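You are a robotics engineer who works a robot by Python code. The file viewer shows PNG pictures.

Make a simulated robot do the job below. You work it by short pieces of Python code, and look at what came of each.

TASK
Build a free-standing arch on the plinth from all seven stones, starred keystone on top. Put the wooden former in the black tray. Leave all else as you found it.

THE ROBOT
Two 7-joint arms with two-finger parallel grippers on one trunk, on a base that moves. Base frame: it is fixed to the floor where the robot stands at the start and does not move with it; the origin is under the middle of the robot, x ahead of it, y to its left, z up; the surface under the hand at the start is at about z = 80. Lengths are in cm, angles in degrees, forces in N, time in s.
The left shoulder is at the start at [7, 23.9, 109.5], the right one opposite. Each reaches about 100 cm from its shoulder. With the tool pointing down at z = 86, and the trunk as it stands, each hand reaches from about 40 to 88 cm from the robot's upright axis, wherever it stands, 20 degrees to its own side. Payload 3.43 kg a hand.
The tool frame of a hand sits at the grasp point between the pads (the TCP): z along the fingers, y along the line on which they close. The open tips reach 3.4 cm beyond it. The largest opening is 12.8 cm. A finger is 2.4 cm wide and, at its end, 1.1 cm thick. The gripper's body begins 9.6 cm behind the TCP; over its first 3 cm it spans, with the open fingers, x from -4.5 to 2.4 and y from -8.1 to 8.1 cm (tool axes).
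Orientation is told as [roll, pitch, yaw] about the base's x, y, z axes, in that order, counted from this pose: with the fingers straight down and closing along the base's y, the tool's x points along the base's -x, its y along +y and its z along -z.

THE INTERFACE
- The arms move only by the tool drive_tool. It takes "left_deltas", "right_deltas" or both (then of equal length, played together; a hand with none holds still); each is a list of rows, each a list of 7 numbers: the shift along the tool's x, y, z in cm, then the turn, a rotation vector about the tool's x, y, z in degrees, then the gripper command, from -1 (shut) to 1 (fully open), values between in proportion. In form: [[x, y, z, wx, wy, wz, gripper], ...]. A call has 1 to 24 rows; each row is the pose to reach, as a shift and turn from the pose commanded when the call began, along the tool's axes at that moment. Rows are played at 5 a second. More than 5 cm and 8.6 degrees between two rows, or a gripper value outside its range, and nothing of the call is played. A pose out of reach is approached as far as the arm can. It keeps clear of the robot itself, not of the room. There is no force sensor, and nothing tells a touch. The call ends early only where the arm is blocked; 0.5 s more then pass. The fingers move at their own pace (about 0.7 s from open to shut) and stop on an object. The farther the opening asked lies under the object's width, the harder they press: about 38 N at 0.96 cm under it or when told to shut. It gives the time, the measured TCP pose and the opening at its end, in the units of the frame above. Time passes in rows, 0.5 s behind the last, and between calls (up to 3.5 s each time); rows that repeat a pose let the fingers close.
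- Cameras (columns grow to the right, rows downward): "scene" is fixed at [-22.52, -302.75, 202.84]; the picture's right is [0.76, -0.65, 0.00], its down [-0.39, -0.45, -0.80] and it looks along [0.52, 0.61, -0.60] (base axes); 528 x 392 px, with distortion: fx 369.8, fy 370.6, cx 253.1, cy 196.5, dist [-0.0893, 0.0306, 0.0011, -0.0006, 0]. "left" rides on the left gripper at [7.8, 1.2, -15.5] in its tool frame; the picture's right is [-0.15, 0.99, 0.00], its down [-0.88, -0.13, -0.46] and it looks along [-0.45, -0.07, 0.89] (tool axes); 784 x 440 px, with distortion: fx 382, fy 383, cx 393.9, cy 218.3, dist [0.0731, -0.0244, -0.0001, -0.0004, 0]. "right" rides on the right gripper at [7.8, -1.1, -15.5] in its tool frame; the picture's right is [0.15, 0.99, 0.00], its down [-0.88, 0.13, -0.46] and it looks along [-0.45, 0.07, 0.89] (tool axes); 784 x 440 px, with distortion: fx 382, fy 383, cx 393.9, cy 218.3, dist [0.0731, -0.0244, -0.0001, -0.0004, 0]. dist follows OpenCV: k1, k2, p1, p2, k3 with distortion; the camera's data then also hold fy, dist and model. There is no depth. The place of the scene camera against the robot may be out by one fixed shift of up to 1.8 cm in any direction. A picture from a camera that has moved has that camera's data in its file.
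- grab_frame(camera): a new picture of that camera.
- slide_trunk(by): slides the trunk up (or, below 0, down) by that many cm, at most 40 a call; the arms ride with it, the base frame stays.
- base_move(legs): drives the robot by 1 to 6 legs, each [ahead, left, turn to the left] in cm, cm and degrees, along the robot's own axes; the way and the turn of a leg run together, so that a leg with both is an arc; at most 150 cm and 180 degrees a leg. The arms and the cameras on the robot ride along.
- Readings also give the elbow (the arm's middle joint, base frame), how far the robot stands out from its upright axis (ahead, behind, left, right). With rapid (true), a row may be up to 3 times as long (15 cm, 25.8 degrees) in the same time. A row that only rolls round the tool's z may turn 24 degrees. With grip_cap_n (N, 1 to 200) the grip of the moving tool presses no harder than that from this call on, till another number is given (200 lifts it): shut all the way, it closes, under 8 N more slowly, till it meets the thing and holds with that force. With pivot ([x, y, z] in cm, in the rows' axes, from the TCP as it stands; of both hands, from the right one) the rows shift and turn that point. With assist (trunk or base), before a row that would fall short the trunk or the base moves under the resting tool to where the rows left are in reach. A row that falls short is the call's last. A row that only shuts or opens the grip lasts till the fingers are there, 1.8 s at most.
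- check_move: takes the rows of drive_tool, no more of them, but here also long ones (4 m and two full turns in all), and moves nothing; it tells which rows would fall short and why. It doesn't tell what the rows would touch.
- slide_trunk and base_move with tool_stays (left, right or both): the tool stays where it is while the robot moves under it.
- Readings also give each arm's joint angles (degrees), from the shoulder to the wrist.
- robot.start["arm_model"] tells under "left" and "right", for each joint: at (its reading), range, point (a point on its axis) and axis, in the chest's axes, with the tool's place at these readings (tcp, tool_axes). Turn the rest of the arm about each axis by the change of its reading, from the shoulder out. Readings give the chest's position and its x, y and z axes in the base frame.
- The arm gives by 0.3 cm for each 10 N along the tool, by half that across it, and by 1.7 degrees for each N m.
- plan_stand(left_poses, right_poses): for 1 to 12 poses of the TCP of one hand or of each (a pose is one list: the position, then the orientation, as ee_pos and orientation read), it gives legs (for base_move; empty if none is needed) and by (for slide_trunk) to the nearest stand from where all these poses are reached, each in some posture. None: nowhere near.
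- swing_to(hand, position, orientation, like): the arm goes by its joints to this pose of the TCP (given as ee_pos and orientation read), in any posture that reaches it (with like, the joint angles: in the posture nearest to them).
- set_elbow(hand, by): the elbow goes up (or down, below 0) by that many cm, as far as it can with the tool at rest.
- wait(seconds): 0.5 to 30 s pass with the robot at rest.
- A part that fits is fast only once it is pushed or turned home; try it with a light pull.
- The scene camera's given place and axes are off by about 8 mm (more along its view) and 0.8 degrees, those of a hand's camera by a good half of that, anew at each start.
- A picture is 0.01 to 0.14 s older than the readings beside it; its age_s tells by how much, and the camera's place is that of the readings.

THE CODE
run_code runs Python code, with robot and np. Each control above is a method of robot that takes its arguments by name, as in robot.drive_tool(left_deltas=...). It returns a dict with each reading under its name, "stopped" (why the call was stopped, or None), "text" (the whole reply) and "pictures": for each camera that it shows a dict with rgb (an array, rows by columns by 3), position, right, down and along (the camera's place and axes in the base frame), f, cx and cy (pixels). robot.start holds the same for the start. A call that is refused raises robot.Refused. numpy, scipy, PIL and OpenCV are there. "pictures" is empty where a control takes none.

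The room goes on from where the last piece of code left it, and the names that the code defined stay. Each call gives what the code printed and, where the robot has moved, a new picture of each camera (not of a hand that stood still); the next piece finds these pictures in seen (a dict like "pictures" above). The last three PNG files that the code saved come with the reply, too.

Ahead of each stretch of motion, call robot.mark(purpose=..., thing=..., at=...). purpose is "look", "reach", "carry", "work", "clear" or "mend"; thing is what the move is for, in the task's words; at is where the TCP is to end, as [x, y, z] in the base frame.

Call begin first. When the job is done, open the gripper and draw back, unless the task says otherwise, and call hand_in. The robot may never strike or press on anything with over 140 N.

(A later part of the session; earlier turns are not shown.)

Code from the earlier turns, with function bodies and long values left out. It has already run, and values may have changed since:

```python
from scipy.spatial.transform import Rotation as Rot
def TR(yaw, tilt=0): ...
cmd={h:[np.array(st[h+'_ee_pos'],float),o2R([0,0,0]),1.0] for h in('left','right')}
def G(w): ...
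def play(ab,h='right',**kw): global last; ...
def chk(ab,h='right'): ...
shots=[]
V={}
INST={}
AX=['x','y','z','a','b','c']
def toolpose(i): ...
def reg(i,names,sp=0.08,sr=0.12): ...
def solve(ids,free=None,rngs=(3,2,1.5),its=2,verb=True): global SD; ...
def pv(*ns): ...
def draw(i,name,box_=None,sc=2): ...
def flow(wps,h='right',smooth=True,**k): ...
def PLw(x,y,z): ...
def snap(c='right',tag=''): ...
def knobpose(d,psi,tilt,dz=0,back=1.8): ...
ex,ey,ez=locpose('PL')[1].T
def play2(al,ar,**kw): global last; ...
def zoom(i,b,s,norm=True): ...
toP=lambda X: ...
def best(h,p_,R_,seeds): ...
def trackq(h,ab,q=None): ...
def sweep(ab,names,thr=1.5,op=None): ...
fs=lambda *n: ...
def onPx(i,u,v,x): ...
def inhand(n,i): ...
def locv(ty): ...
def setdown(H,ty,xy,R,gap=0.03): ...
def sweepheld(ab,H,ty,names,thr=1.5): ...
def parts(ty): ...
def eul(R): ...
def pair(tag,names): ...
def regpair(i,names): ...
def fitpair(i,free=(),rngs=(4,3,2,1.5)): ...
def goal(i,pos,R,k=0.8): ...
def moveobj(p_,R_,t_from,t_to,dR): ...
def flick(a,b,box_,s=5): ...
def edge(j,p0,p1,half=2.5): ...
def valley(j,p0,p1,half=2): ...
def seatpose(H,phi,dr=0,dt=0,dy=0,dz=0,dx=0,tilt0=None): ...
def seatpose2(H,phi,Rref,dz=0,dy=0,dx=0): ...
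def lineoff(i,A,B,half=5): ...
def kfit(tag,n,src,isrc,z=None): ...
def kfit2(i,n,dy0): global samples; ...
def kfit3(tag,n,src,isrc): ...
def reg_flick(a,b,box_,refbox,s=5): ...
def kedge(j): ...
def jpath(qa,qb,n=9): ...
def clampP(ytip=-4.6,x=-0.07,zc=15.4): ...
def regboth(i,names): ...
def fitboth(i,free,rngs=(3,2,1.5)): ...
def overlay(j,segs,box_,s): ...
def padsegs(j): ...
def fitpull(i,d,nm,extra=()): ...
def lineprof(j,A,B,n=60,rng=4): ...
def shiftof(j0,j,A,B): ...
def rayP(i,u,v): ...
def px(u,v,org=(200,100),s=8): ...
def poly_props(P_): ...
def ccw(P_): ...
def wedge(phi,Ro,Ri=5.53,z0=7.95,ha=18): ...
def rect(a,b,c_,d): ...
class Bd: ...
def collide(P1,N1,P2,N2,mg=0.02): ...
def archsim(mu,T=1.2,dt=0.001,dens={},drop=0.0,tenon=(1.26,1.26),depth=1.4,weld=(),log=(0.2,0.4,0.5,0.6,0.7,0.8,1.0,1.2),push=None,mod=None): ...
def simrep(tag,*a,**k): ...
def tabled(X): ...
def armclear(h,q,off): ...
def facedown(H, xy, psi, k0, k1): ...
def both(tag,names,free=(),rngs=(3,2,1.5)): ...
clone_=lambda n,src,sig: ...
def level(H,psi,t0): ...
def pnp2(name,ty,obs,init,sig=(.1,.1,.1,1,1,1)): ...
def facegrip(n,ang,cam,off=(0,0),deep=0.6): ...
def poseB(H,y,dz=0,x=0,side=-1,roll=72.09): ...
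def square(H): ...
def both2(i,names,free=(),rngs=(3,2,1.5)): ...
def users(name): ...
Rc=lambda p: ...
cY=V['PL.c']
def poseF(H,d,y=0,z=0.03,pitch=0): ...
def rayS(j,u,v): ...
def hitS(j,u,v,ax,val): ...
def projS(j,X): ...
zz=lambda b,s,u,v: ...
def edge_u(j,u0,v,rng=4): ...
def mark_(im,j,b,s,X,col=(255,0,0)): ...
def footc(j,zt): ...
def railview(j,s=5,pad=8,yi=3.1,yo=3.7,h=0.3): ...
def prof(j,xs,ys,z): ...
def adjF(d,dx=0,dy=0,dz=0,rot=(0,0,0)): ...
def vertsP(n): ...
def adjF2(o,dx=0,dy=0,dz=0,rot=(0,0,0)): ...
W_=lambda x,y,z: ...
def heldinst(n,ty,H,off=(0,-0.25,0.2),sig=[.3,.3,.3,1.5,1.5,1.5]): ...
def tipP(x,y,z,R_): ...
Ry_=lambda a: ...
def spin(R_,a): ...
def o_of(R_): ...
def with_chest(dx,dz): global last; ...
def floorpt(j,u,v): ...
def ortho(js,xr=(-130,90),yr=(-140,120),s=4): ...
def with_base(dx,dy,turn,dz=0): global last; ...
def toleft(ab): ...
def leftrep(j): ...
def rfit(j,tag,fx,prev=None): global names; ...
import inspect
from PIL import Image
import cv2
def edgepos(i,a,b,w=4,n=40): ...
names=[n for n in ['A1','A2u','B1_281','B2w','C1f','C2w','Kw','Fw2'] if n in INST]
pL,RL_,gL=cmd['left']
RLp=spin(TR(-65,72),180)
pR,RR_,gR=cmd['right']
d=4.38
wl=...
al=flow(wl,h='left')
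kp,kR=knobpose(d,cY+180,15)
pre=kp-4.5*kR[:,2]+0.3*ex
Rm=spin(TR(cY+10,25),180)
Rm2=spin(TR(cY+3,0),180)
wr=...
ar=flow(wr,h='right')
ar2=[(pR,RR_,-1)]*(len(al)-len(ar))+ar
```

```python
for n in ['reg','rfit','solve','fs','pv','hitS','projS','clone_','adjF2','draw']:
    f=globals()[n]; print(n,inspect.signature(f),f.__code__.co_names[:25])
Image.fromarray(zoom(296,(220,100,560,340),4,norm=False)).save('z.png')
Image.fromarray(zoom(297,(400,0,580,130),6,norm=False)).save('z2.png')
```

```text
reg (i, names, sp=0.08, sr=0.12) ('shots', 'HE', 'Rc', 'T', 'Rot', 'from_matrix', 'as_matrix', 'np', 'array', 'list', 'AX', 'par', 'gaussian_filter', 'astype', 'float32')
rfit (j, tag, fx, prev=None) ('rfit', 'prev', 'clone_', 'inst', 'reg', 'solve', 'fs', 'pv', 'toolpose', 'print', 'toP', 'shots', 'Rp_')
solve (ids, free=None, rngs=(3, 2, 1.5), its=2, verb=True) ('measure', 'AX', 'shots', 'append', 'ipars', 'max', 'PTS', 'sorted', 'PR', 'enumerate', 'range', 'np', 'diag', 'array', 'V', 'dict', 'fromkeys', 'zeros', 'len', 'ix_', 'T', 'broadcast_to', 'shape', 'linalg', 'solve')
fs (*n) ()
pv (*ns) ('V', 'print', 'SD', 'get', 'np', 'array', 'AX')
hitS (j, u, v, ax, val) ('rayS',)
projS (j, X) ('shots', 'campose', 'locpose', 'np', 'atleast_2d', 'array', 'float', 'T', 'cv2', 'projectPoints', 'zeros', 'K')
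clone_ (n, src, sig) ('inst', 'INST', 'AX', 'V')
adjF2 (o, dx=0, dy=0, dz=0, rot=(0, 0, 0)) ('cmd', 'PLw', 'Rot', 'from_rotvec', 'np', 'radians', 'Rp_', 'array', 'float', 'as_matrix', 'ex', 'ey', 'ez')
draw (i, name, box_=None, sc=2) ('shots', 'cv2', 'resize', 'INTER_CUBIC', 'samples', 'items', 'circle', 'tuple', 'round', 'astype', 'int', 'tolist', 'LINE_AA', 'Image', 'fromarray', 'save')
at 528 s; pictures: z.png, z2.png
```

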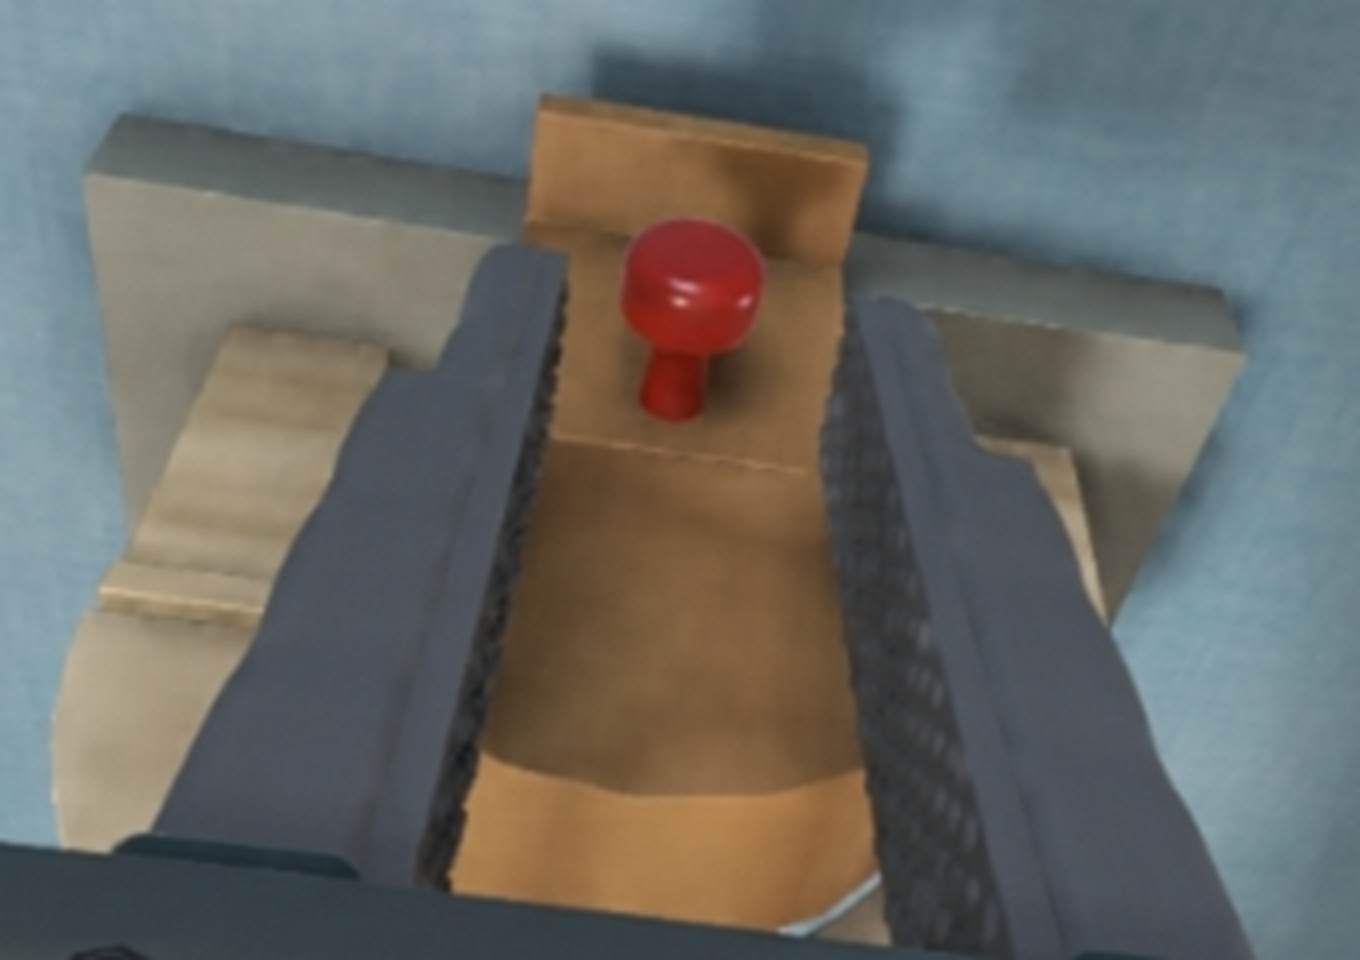

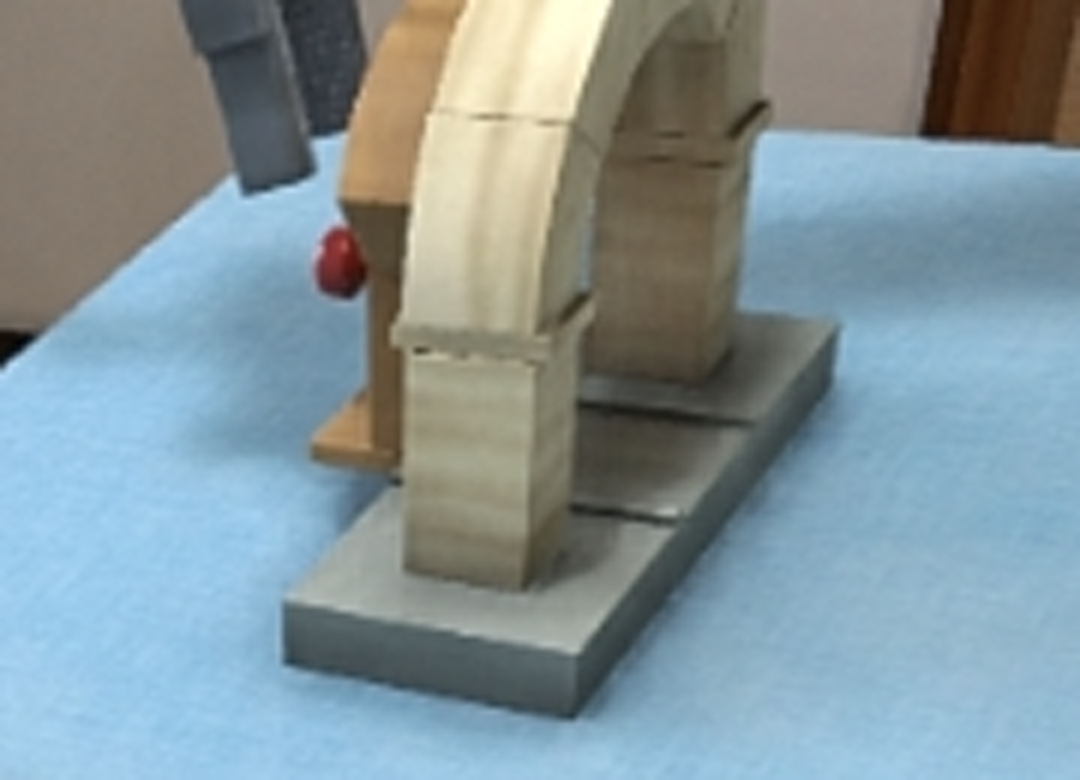

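```python
print(list(INST.keys())[:12])
print(INST['Fw2'], INST['F_281'])
print(shots[281].get('names'), shots[283].get('names'), shots[204].get('names'))
print(shots[283].keys())
```

```text
['P1', 'P2', 'K', 'V1', 'V2', 'V3', 'V4', 'PL', 'F', 'K2', 'K3', 'hP1']
{'ty': 'former', 'fr': 'plinth'} {'ty': 'former', 'fr': 'plinth'}
None None None
dict_keys(['tag', 'cam', 'p', 'pos', 'R', 'open', 'q', 'cmd', 'tR', 'tp', 'inst', 'img', 'S'])
at 528 s; pictures: none, as the robot has not moved
```

```python
print(shots[283]['inst'], shots[204].get('inst'))
clone_('Fz','Fw2',[0.3,0.1,0.03,0.2,0.5,1.0])
base_=[n for n in shots[283]['inst'] if INST[n]['ty'] not in ('former',) and not n.startswith(('B','C','K'))]
print(base_)
reg(296,base_+['Fz','B1_281'],sp=0.2,sr=0.3)
solve([296],free=fs('Fz'),rngs=(6,4,2.5,1.5))
pv('Fz')
p_,R_=toolpose(296); print(toP(p_), toP(cmd['right'][0]), Rot.from_matrix(R_@cmd['right'][1].T).as_rotvec(degrees=True))
draw(296,'z.png',(220,100,560,340),4)
```

```text
['PL', 'A2u', 'B2w', 'C2w', 'Fw2'] ['PL', 'A1', 'B1d', 'Fu', 'Ks', 'Ts', 'Fs', 'A2t', 'B2k']
['PL', 'A2u']
median res 0.282 6 params

Fz [ 4.23 -0.06 -0.04 -0.12  0.63 -0.7 ] sd [0.02 0.02 0.03 0.15 0.13 0.34] 
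[10.49 -0.14 12.03] [10.48  0.01 11.7 ] [-0.01 -0.09  0.43]
at 528 s; pictures: z.png
```

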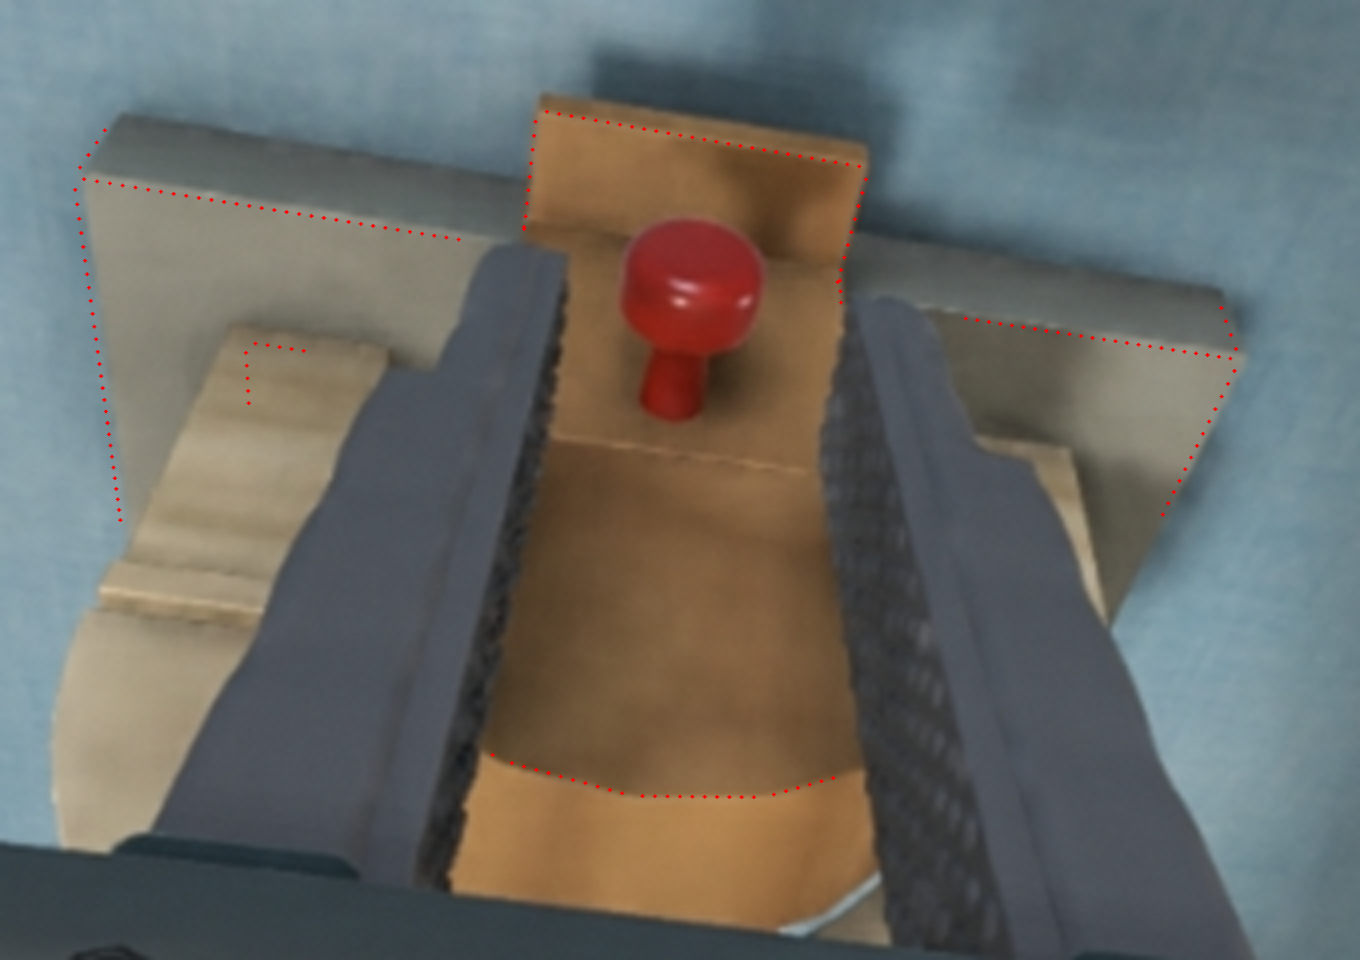

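```python
im=shots[296]['p']['rgb'].astype(int)
m=(im[...,0]>90)&(im[...,0]>2.3*im[...,1])
m[:150]=0;m[189:]=0;m[:,:370]=0;m[:,415:]=0
from scipy.ndimage import binary_fill_holes
m=binary_fill_holes(m)
vv,uu=np.nonzero(m); print(uu.min(),uu.max(),vv.min(),vv.max(),uu.mean(),vv.mean())
kc=hitS(296,uu.mean(),vv.mean(),2,5.61); print(kc)
print(toP(kp), projS(296,[[8.42,-0.1,5.61]]))
```

```text
376 409 156 188 392.3538961038961 171.92748917748918
[ 8.53 -0.07  5.61]
[9.02 0.01 7.35] [[392.51 173.41]]
at 528 s; pictures: none, as the robot has not moved
```

```python
kR2=TR(cY+180-0.7,15)
kp2=PLw(9.0,0.09,7.1)
robot.mark(purpose='reach',thing='wooden former (its knob)',at=[float(v) for v in kp2])
ab=flow([(kp2,kR2,G(3.2),1.5)],h='right')
sweep(ab,names,2.0)
play(ab,h='right')
snap('right','at knob 3'); j=len(shots)-1
reg(j,['PL','Fz'],sp=0.2,sr=0.3); solve([j],free=(),rngs=(5,3,2,1.5))
p_,R_=toolpose(j); print(toP(p_))
Image.fromarray(zoom(j,(260,110,540,330),4,norm=False)).save('z.png')
```

```text
clearances {'fing/Fw2': (0.36, 4)}
right pos [ 50.51 -58.22  89.63] ori [0.0, -15.0, 169.8] open 3.28 | err [-0.16 -0.11  0.16] [-0.    0.    0.62] q [80.6, 42.7, -79.8, 60.6, -90.9, 103.0, 28.4] elb [22.94, -66.26, 113.13]
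t 529.7 stopped None chest [-16.86, -15.5, 118.29] [-17.06, -15.48, 0.0]
shot 298 at knob 3
Traceback (most recent call last):
  File "code333", line 8, in <module>
    reg(j,['PL','Fz'],sp=0.2,sr=0.3); solve([j],free=(),rngs=(5,3,2,1.5))
                                      ~~~~~^^^^^^^^^^^^^^^^^^^^^^^^^^^^^^
TypeError: 'tuple' object is not callable
at 530 s; pictures: scene, right
```

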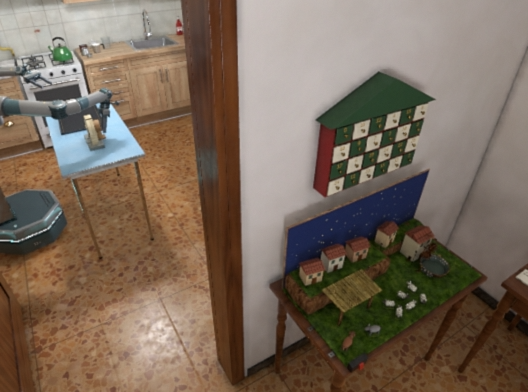

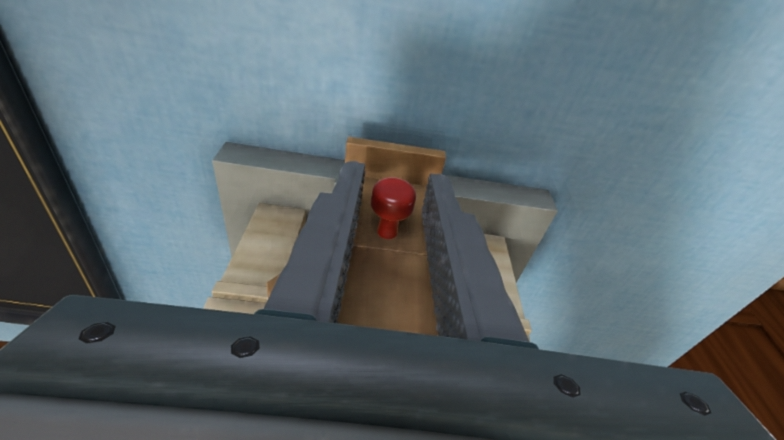

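```python
j=298
solve([j],free=fs(),rngs=(5,3,2,1.5))
p_,R_=toolpose(j); print(toP(p_))
im=shots[j]['p']['rgb'].astype(int)
m=(im[...,0]>70)&(im[...,0]>2.3*im[...,1]); m[:170]=0;m[221:]=0;m[:,:368]=0;m[:,420:]=0
m=binary_fill_holes(m); vv,uu=np.nonzero(m); print(uu.min(),uu.max(),vv.min(),vv.max(),uu.mean(),vv.mean())
kc=hitS(j,uu.mean(),vv.mean(),2,5.61); print(kc, R_.T@(PLw(*kc)-p_))
for jj in (204,):
    im=shots[jj]['p']['rgb'].astype(int)
    m=(im[...,0]>70)&(im[...,0]>2.3*im[...,1]); m[:170]=0;m[221:]=0;m[:,:360]=0;m[:,430:]=0
    vv,uu=np.nonzero(m); print(jj,uu.min(),uu.max(),vv.min(),vv.max())
for jj in (206,):
    im=shots[jj]['p']['rgb'].astype(int)
    m=(im[...,0]>60)&(im[...,0]>2.3*im[...,1]); m[:170]=0;m[221:]=0;m[:,:360]=0;m[:,430:]=0
    vv,uu=np.nonzero(m); print(jj,uu.min(),uu.max(),vv.min(),vv.max())
Image.fromarray(np.hstack([zoom(j,(320,120,470,270),4,norm=False),zoom(206,(320,120,470,270),4,norm=False)])).save('z.png')
```

```text
Traceback (most recent call last):
  File "code334", line 2, in <module>
    solve([j],free=fs(),rngs=(5,3,2,1.5))
    ~~~~~^^^^^^^^^^^^^^^^^^^^^^^^^^^^^^^^
ValueError: need at least one array to concatenate
at 530 s; pictures: none, as the robot has not moved
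```

```python
j=298
clone_('Fz2','Fz',[0.03,0.03,0.02,0.1,0.1,0.2])
reg(j,['PL','Fz2'],sp=0.2,sr=0.3)
solve([j],free=fs('Fz2'),rngs=(5,3,2,1.5))
p_,R_=toolpose(j); print(toP(p_))
im=shots[j]['p']['rgb'].astype(int)
m=(im[...,0]>70)&(im[...,0]>2.3*im[...,1]); m[:170]=0;m[221:]=0;m[:,:368]=0;m[:,420:]=0
m=binary_fill_holes(m); vv,uu=np.nonzero(m); print(uu.min(),uu.max(),vv.min(),vv.max(),uu.mean(),vv.mean())
kc=hitS(j,uu.mean(),vv.mean(),2,5.61); print(kc, R_.T@(PLw(*kc)-p_))
Image.fromarray(np.hstack([zoom(j,(320,120,470,270),4,norm=False),zoom(206,(320,120,470,270),4,norm=False)])).save('z.png')
```

```text
median res 0.407 6 params
[ 8.75 -0.08  7.33]
373 414 179 220 393.4193804606831 198.30182684670373
[ 8.51 -0.03  5.61] [ 0.21 -0.05  1.73]
at 530 s; pictures: z.png
```

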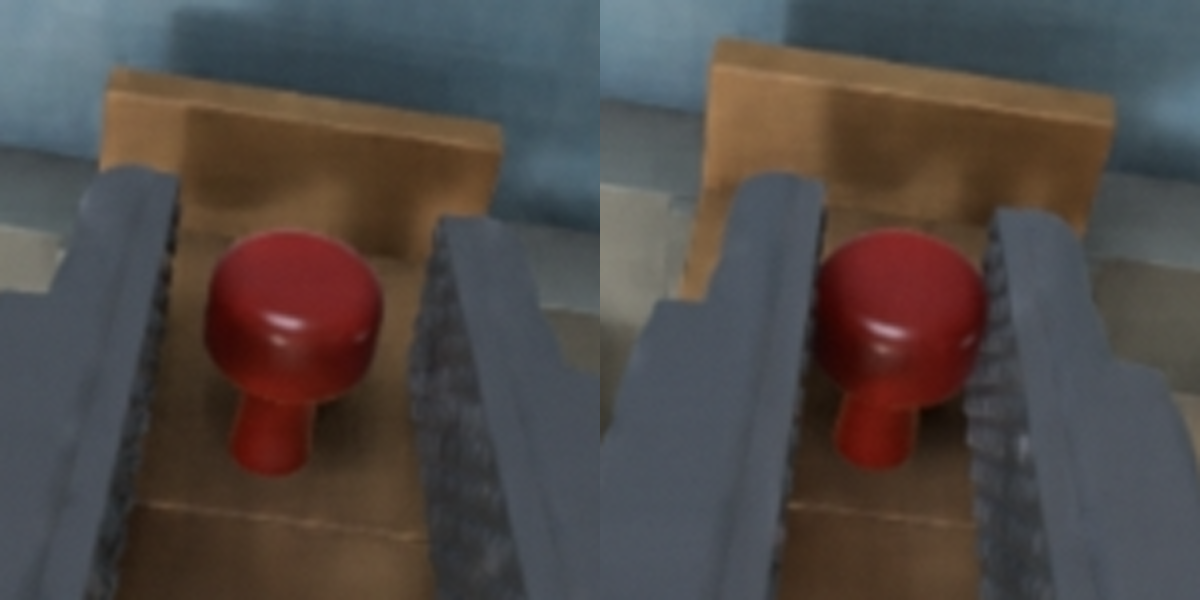

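```python
p,R_,g=cmd['right']
p1=p+0.05*ey
robot.mark(purpose='reach',thing='wooden former (grip its knob)',at=[float(v) for v in p1])
play([(p1,R_,G(2.5)),(p1+0.02*ex,R_,-1)],h='right',grip_cap_n=38)
snap('right','gripped 3'); j=len(shots)-1
snap('left','gripped 3'); jl=len(shots)-1
Image.fromarray(np.hstack([zoom(297,(400,0,580,130),4,norm=False),zoom(jl,(400,0,580,130),4,norm=False)])).save('z2.png')
```

```text
right pos [ 50.54 -58.18  89.63] ori [-0.3, -14.9, 169.4] open 2.11 | err [-0.16 -0.12  0.16] [ 0.27 -0.15  0.15] q [80.5, 42.8, -79.6, 60.6, -90.7, 102.8, 28.7] elb [22.64, -66.05, 113.37]
t 530.8 stopped None chest [-16.87, -15.5, 118.29] [-17.06, -15.48, 0.0]
shot 299 gripped 3
shot 300 gripped 3
at 531 s; pictures: scene, right, z2.png
```

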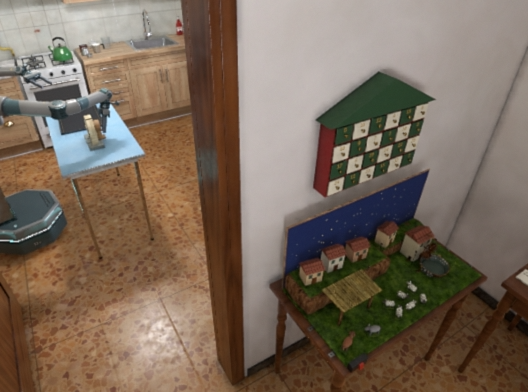

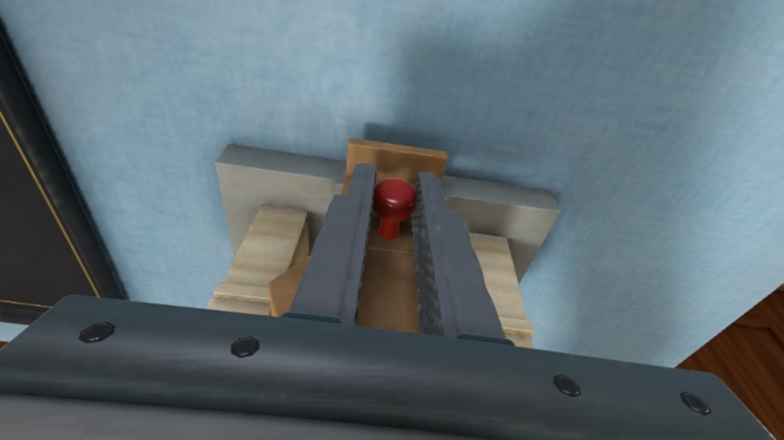

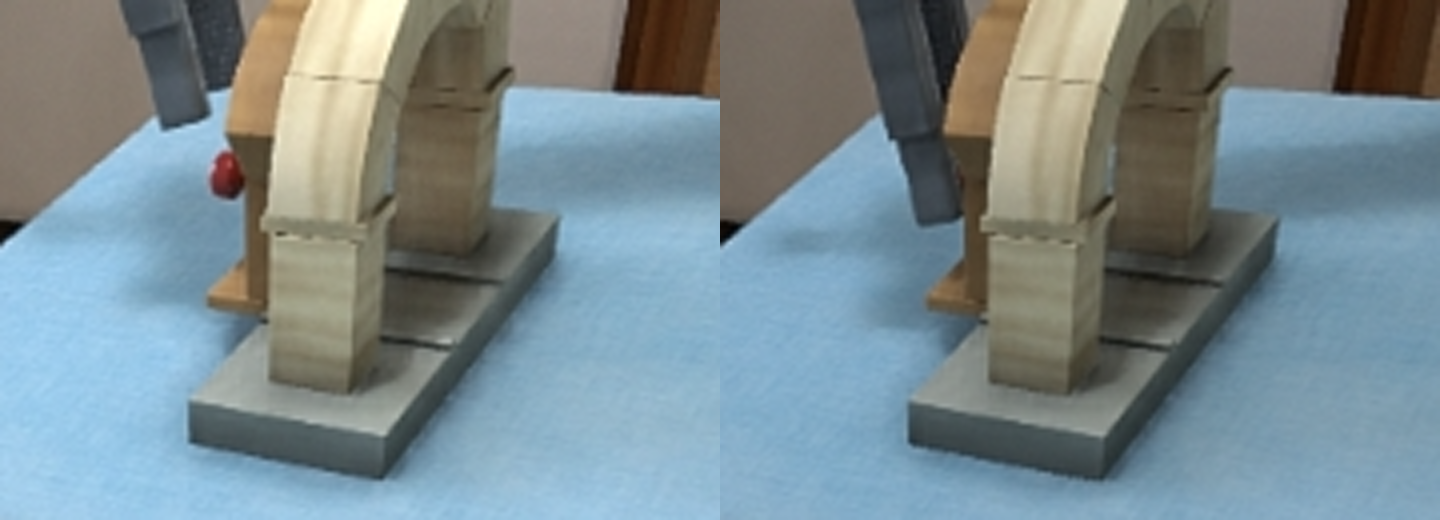

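```python
p,R_,g=cmd['right']
# tray corners from the parked left camera
pl=shots[297]['p']
def rayw(p,u,v):
    x=cv2.undistortPoints(np.array([[[u,v]]],float),np.array([[382,0,393.9],[0,383,218.3],[0,0,1.]]),np.array([0.0731,-0.0244,-0.0001,-0.0004,0])).ravel()
    return np.array(p['position']),x[0]*np.array(p['right'])+x[1]*np.array(p['down'])+np.array(p['along'])
for (u,v) in [(384,127),(554,175),(138,340)]:
    o,dv=rayw(pl,u,v); print(o+dv*(82-o[2])/dv[2])
over=np.array([51.5,-14.8,89.6])
wr=[(p+1.5*ex+0.2*ez,R_,-1,0.8),(p+5.5*ex+0.7*ez,R_,-1,1.6),(p+6.5*ex+3.5*ez+4*ey,R_,-1,2.5),(np.array([55,-36,96.]),R_,-1,4),(np.array([52,-19,95.]),R_,-1,4),(over+[0,0,2],R_,-1,2.5),(over,R_,-1,1.2)]
ab=flow(wr,h='right'); print(len(ab))
for a in ab: print(a[0].round(1),toP(a[0]).round(1))
chk(ab if len(ab)<=24 else ab[1::2],'right')
print([np.round(t[0]).tolist() for t in trackq('right',ab)][::3])
```

```text
[ 57.42 -36.44  82.  ]
[ 26.85 -28.91  82.  ]
[68.47 11.56 82.  ]
24
[ 50.8 -58.1  89.5] [9.2 0.1 7.1]
[ 51.4 -58.2  89.6] [9.8 0.1 7.2]
[ 52.3 -58.3  89.7] [10.6  0.1  7.3]
[ 53.5 -58.6  89.8] [11.9  0.1  7.5]
[ 54.8 -58.8  90. ] [13.2  0.1  7.6]
[ 56.  -58.6  90.4] [14.4  0.5  8. ]
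[ 57.  -57.2  91.6] [15.   2.1  9.2]
[ 57.5 -54.9  92.8] [15.2  4.5 10.4]
[ 57.2 -51.4  93.6] [14.3  7.8 11.2]
[ 56.7 -47.6  94.2] [13.1 11.5 11.8]
[ 56.1 -43.7  94.8] [11.8 15.2 12.4]
[ 55.6 -39.9  95.4] [10.6 18.9 13. ]
[ 55.  -36.1  95.8] [ 9.4 22.5 13.5]
[ 54.4 -32.6  95.8] [ 8.2 25.9 13.4]
[ 53.8 -29.2  95.6] [ 7.  29.1 13.2]
[ 53.2 -25.8  95.4] [ 5.8 32.3 13. ]
[ 52.6 -22.4  95.2] [ 4.6 35.6 12.8]
[ 52.1 -19.4  94.8] [ 3.6 38.4 12.4]
[ 51.8 -17.6  93.9] [ 3.  40.2 11.5]
[ 51.7 -16.2  92.7] [ 2.6 41.5 10.4]
[ 51.5 -15.1  91.6] [ 2.3 42.6  9.3]
[ 51.5 -14.8  90.6] [ 2.2 42.9  8.2]
[ 51.5 -14.8  89.8] [ 2.2 42.9  7.4]
[ 51.5 -14.8  89.6] [ 2.2 42.9  7.2]
every row is in reach
[[80.0, 42.0, -80.0, 58.0, -91.0, 103.0, 27.0], [82.0, 37.0, -81.0, 47.0, -92.0, 103.0, 21.0], [85.0, 27.0, -82.0, 29.0, -94.0, 104.0, 13.0], [86.0, 26.0, -80.0, 43.0, -91.0, 106.0, 29.0], [86.0, 22.0, -78.0, 54.0, -89.0, 106.0, 44.0], [85.0, 14.0, -78.0, 57.0, -88.0, 105.0, 54.0], [84.0, 7.0, -79.0, 55.0, -88.0, 103.0, 60.0], [82.0, 3.0, -80.0, 52.0, -90.0, 100.0, 60.0]]
at 531 s; pictures: scene
```

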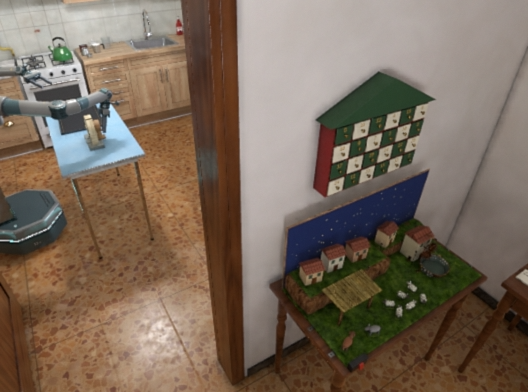

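```python
over=np.array([51.0,-14.8,89.4])
wr=[(p+1.5*ex+0.2*ez,R_,-1,0.8),(p+4.8*ex+0.8*ez,R_,-1,1.6),(p+5.6*ex+3.5*ez+4*ey,R_,-1,2.5),(np.array([54.5,-36,95.5]),R_,-1,4),(np.array([51.5,-19,94.5]),R_,-1,4),(over+[0,0,2],R_,-1,2.5),(over,R_,-1,1.2)]
ab=flow(wr,h='right'); print(len(ab))
robot.mark(purpose='carry',thing='wooden former (to the black tray)',at=[51.0,-14.8,87.8])
play(ab,h='right')
snap('right','over tray'); j=len(shots)-1
snap('left','over tray'); jl=len(shots)-1
Image.fromarray(shots[jl]['p']['rgb']).resize((1568,880),Image.LANCZOS).save('l.png')
```

```text
24
right pos [ 50.56 -14.68  89.61] ori [-0.1, -14.9, 169.4] open 2.11 | err [-0.44  0.12  0.21] [ 0.08 -0.12  0.2 ] q [82.7, 5.2, -84.5, 56.3, -85.6, 96.7, 62.2] elb [32.11, -40.32, 113.03]
t 536.1 stopped None chest [-16.84, -15.34, 118.42] [-17.06, -15.48, 0.0]
shot 301 over tray
shot 302 over tray
at 536 s; pictures: scene, right, l.png
```

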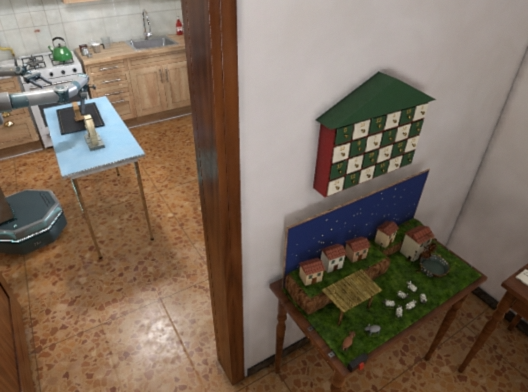

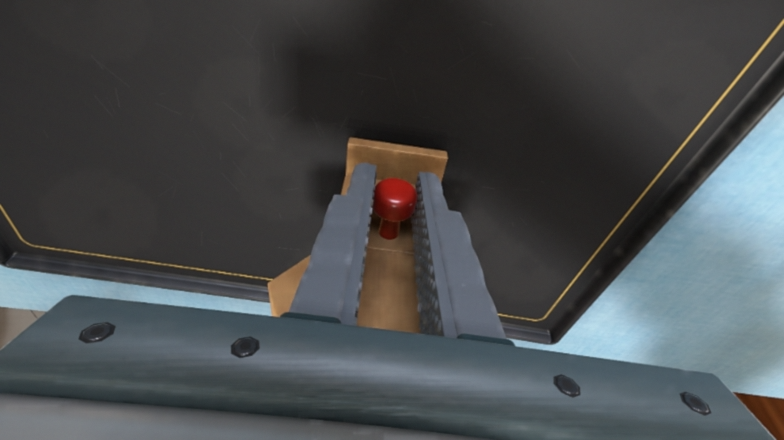

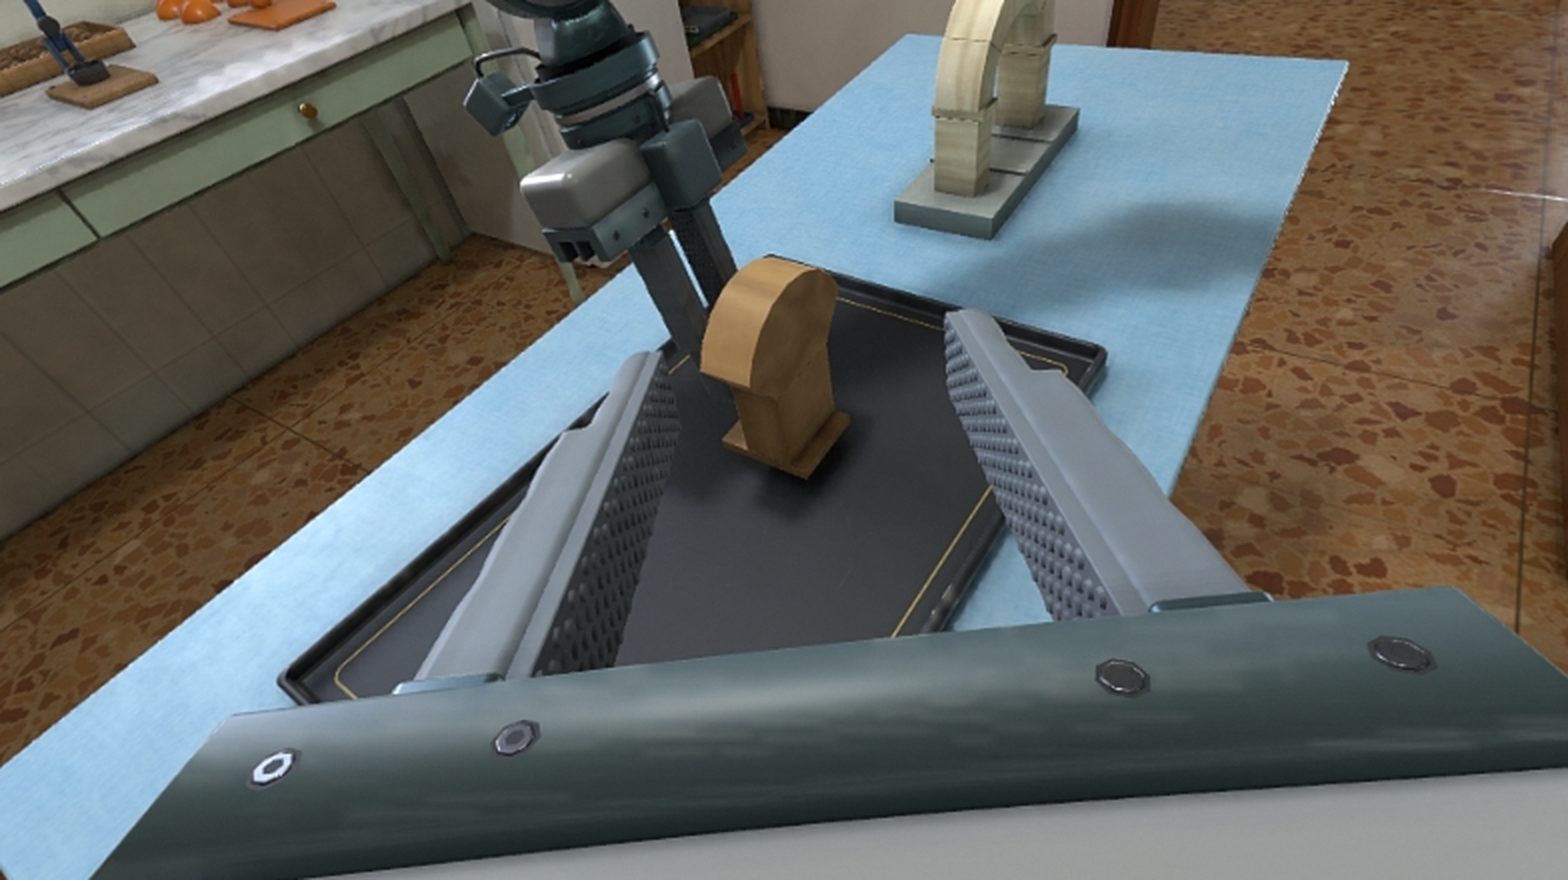

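```python
p,R_,g=cmd['right']
dn=np.array([51.0,-14.8,87.6])
robot.mark(purpose='carry',thing='wooden former (set down in the black tray)',at=[float(v) for v in dn])
play([(p+(dn-p)*s,R_,-1) for s in (0.3,0.6,0.82,0.95,1.0)],h='right')
snap('right','in tray'); j=len(shots)-1
snap('left','in tray'); jl=len(shots)-1
Image.fromarray(np.hstack([zoom(302,(320,110,460,280),4,norm=True),zoom(jl,(320,110,460,280),4,norm=True)])).save('z.png')
Image.fromarray(flick(301,j,(300,110,500,300),3)).save('z2.png')
```

```text
right pos [ 50.49 -14.65  87.94] ori [-0.1, -14.9, 169.4] open 2.11 | err [-0.51  0.15  0.34] [ 0.08 -0.12  0.2 ] q [81.5, 4.9, -85.1, 55.6, -86.3, 95.6, 61.6] elb [32.34, -39.97, 112.4]
t 537.4 stopped None chest [-16.83, -15.34, 118.42] [-17.06, -15.48, 0.0]
shot 303 in tray
shot 304 in tray
at 537 s; pictures: scene, right, z.png, z2.png
```

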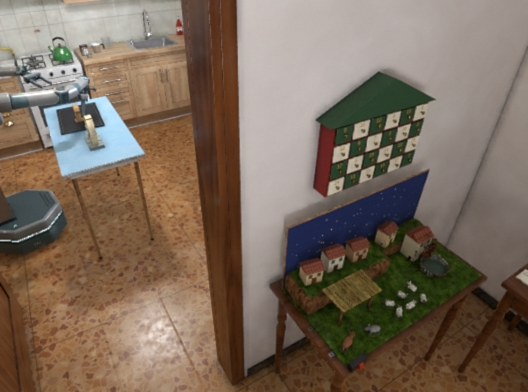

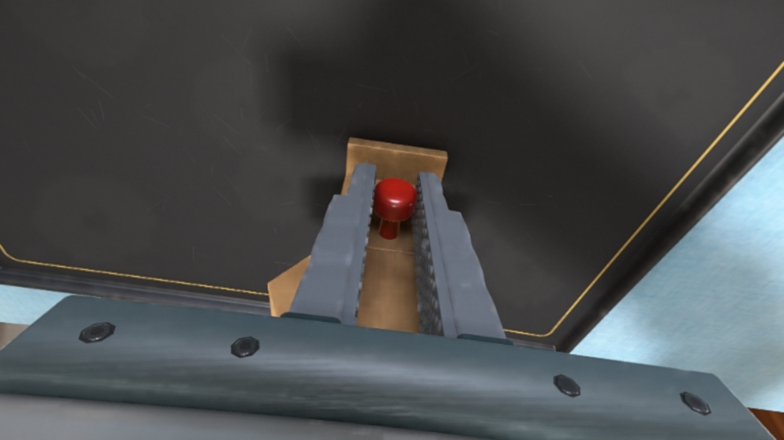

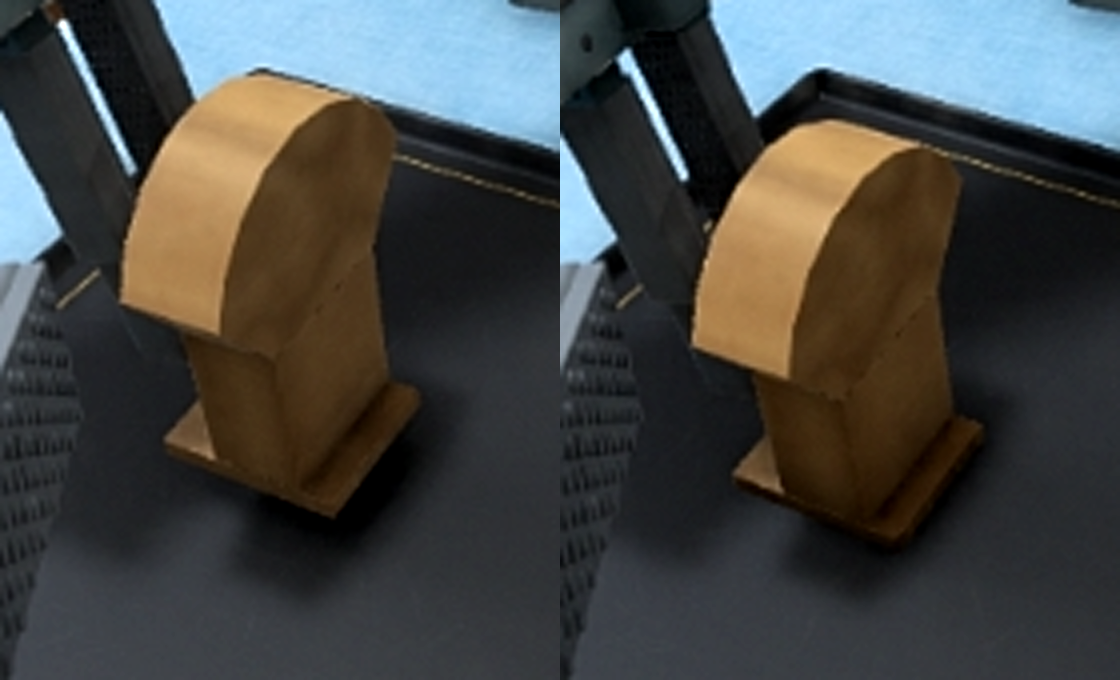

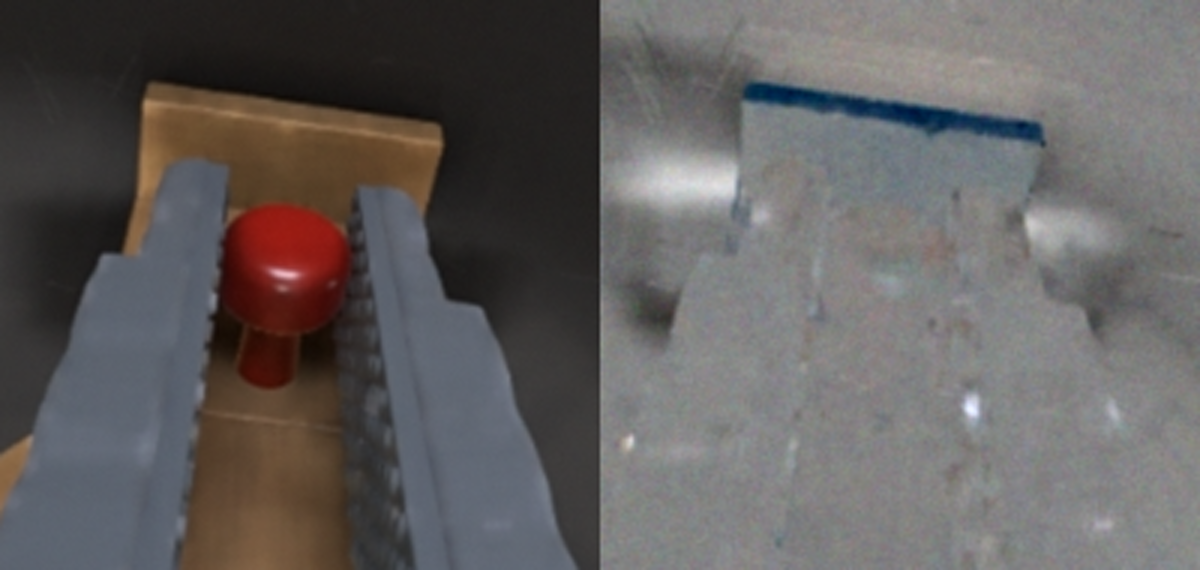

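```python
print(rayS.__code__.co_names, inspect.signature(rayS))
def gold(i,box):
    im=shots[i]['p']['rgb'].astype(int)
    m=(im[...,0]-im[...,2]>45)&(im[...,1]-im[...,2]>25)&(im[...,0]>95)
    mm=np.zeros_like(m); mm[box[1]:box[3],box[0]:box[2]]=m[box[1]:box[3],box[0]:box[2]]
    vv,uu=np.nonzero(mm); return np.c_[uu,vv]
for i in (301,303):
    reg(i,['PL'])
gA=gold(296,(30,40,125,260)); gB=gold(303,(575,80,770,310)); gC=gold(301,(565,40,770,300))
print(len(gA),len(gB),len(gC))
for z in (-2.3,-2.1,-1.9,-1.7,-1.5):
    out=[]
    for i,gg in ((296,gA),(303,gB),(301,gC)):
        P_=np.array([hitS(i,u,v,2,z) for u,v in gg[::5]])
        c_=np.polyfit(P_[:,0],P_[:,1],1); out.append((round(np.polyval(c_,0),2),round(c_[0],3),round(P_[:,0].min()),round(P_[:,0].max())))
    print(round(82.37+z,2),out)
```

```text
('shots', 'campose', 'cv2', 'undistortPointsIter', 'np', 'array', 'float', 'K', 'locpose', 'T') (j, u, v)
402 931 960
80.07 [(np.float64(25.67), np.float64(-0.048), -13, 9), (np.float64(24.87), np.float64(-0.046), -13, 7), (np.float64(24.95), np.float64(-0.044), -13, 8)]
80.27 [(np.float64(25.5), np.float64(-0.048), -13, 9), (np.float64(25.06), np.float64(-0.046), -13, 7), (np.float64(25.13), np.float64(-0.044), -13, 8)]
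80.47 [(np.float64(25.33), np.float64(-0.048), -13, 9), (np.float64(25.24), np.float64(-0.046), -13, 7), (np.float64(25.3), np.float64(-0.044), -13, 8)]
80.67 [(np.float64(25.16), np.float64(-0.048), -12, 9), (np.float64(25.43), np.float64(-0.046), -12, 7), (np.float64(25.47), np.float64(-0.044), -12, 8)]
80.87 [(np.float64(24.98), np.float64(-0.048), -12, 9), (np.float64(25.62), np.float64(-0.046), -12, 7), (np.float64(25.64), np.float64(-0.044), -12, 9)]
at 537 s; pictures: none, as the robot has not moved
```

```python
p,R_,g=cmd['right']
dn=p-0.3*ez
robot.mark(purpose='carry',thing='wooden former (set down in the black tray)',at=[float(v) for v in dn])
play([(p-0.18*ez,R_,-1),(dn,R_,-1)],h='right')
end=np.array([48,-30,109.]); Re=TR(cY+180,10)
robot.mark(purpose='clear',thing='wooden former',at=[float(v) for v in end])
play([(dn,R_,G(3.0)),(dn,R_,G(5.0))],h='right')
ab=flow([(dn-4*R_[:,2]+0.4*ex,R_,G(6),2),(dn-12*R_[:,2]+0.5*ex,R_,G(7),4),(np.array([52.5,-19,106.]),R_,G(8)),(end,Re,G(8))],h='right')
chk(ab,'right')
play(ab,h='right')
snap('right','final'); j=len(shots)-1
snap('left','final'); jl=len(shots)-1
Image.fromarray(shots[j]['p']['rgb']).resize((1568,880),Image.LANCZOS).save('r.png')
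Image.fromarray(shots[jl]['p']['rgb']).resize((1568,880),Image.LANCZOS).save('l.png')
```

```text
right pos [ 50.49 -14.69  87.91] ori [-0.2, -14.9, 169.5] open 2.11 | err [-0.51  0.11  0.61] [ 0.17 -0.13  0.27] q [81.4, 5.0, -85.0, 55.6, -86.3, 95.4, 61.4] elb [32.27, -39.85, 112.48]
t 538.0 stopped None chest [-16.92, -15.46, 118.43] [-17.06, -15.48, 0.0]
right pos [ 50.52 -14.78  87.52] ori [-0.1, -15.2, 169.3] open 4.96 | err [-0.48  0.02  0.22] [0.13 0.18 0.1 ] q [81.2, 4.8, -85.1, 55.2, -86.3, 95.4, 61.2] elb [32.09, -40.03, 112.01]
t 539.3 stopped None chest [-16.87, -15.45, 118.42] [-17.05, -15.48, 0.0]
every row is in reach
right pos [ 47.55 -30.19 109.28] ori [-0.1, -10.1, 170.1] open 8.02 | err [-0.45 -0.19  0.28] [0.11 0.08 0.21] q [103.5, 26.2, -90.2, 78.2, -70.2, 102.3, 64.0] elb [28.21, -55.52, 127.5]
t 543.3 stopped None chest [-16.91, -15.58, 118.09] [-17.06, -15.48, 0.0]
shot 305 final
shot 306 final
at 543 s; pictures: scene, right, r.png, l.png
```

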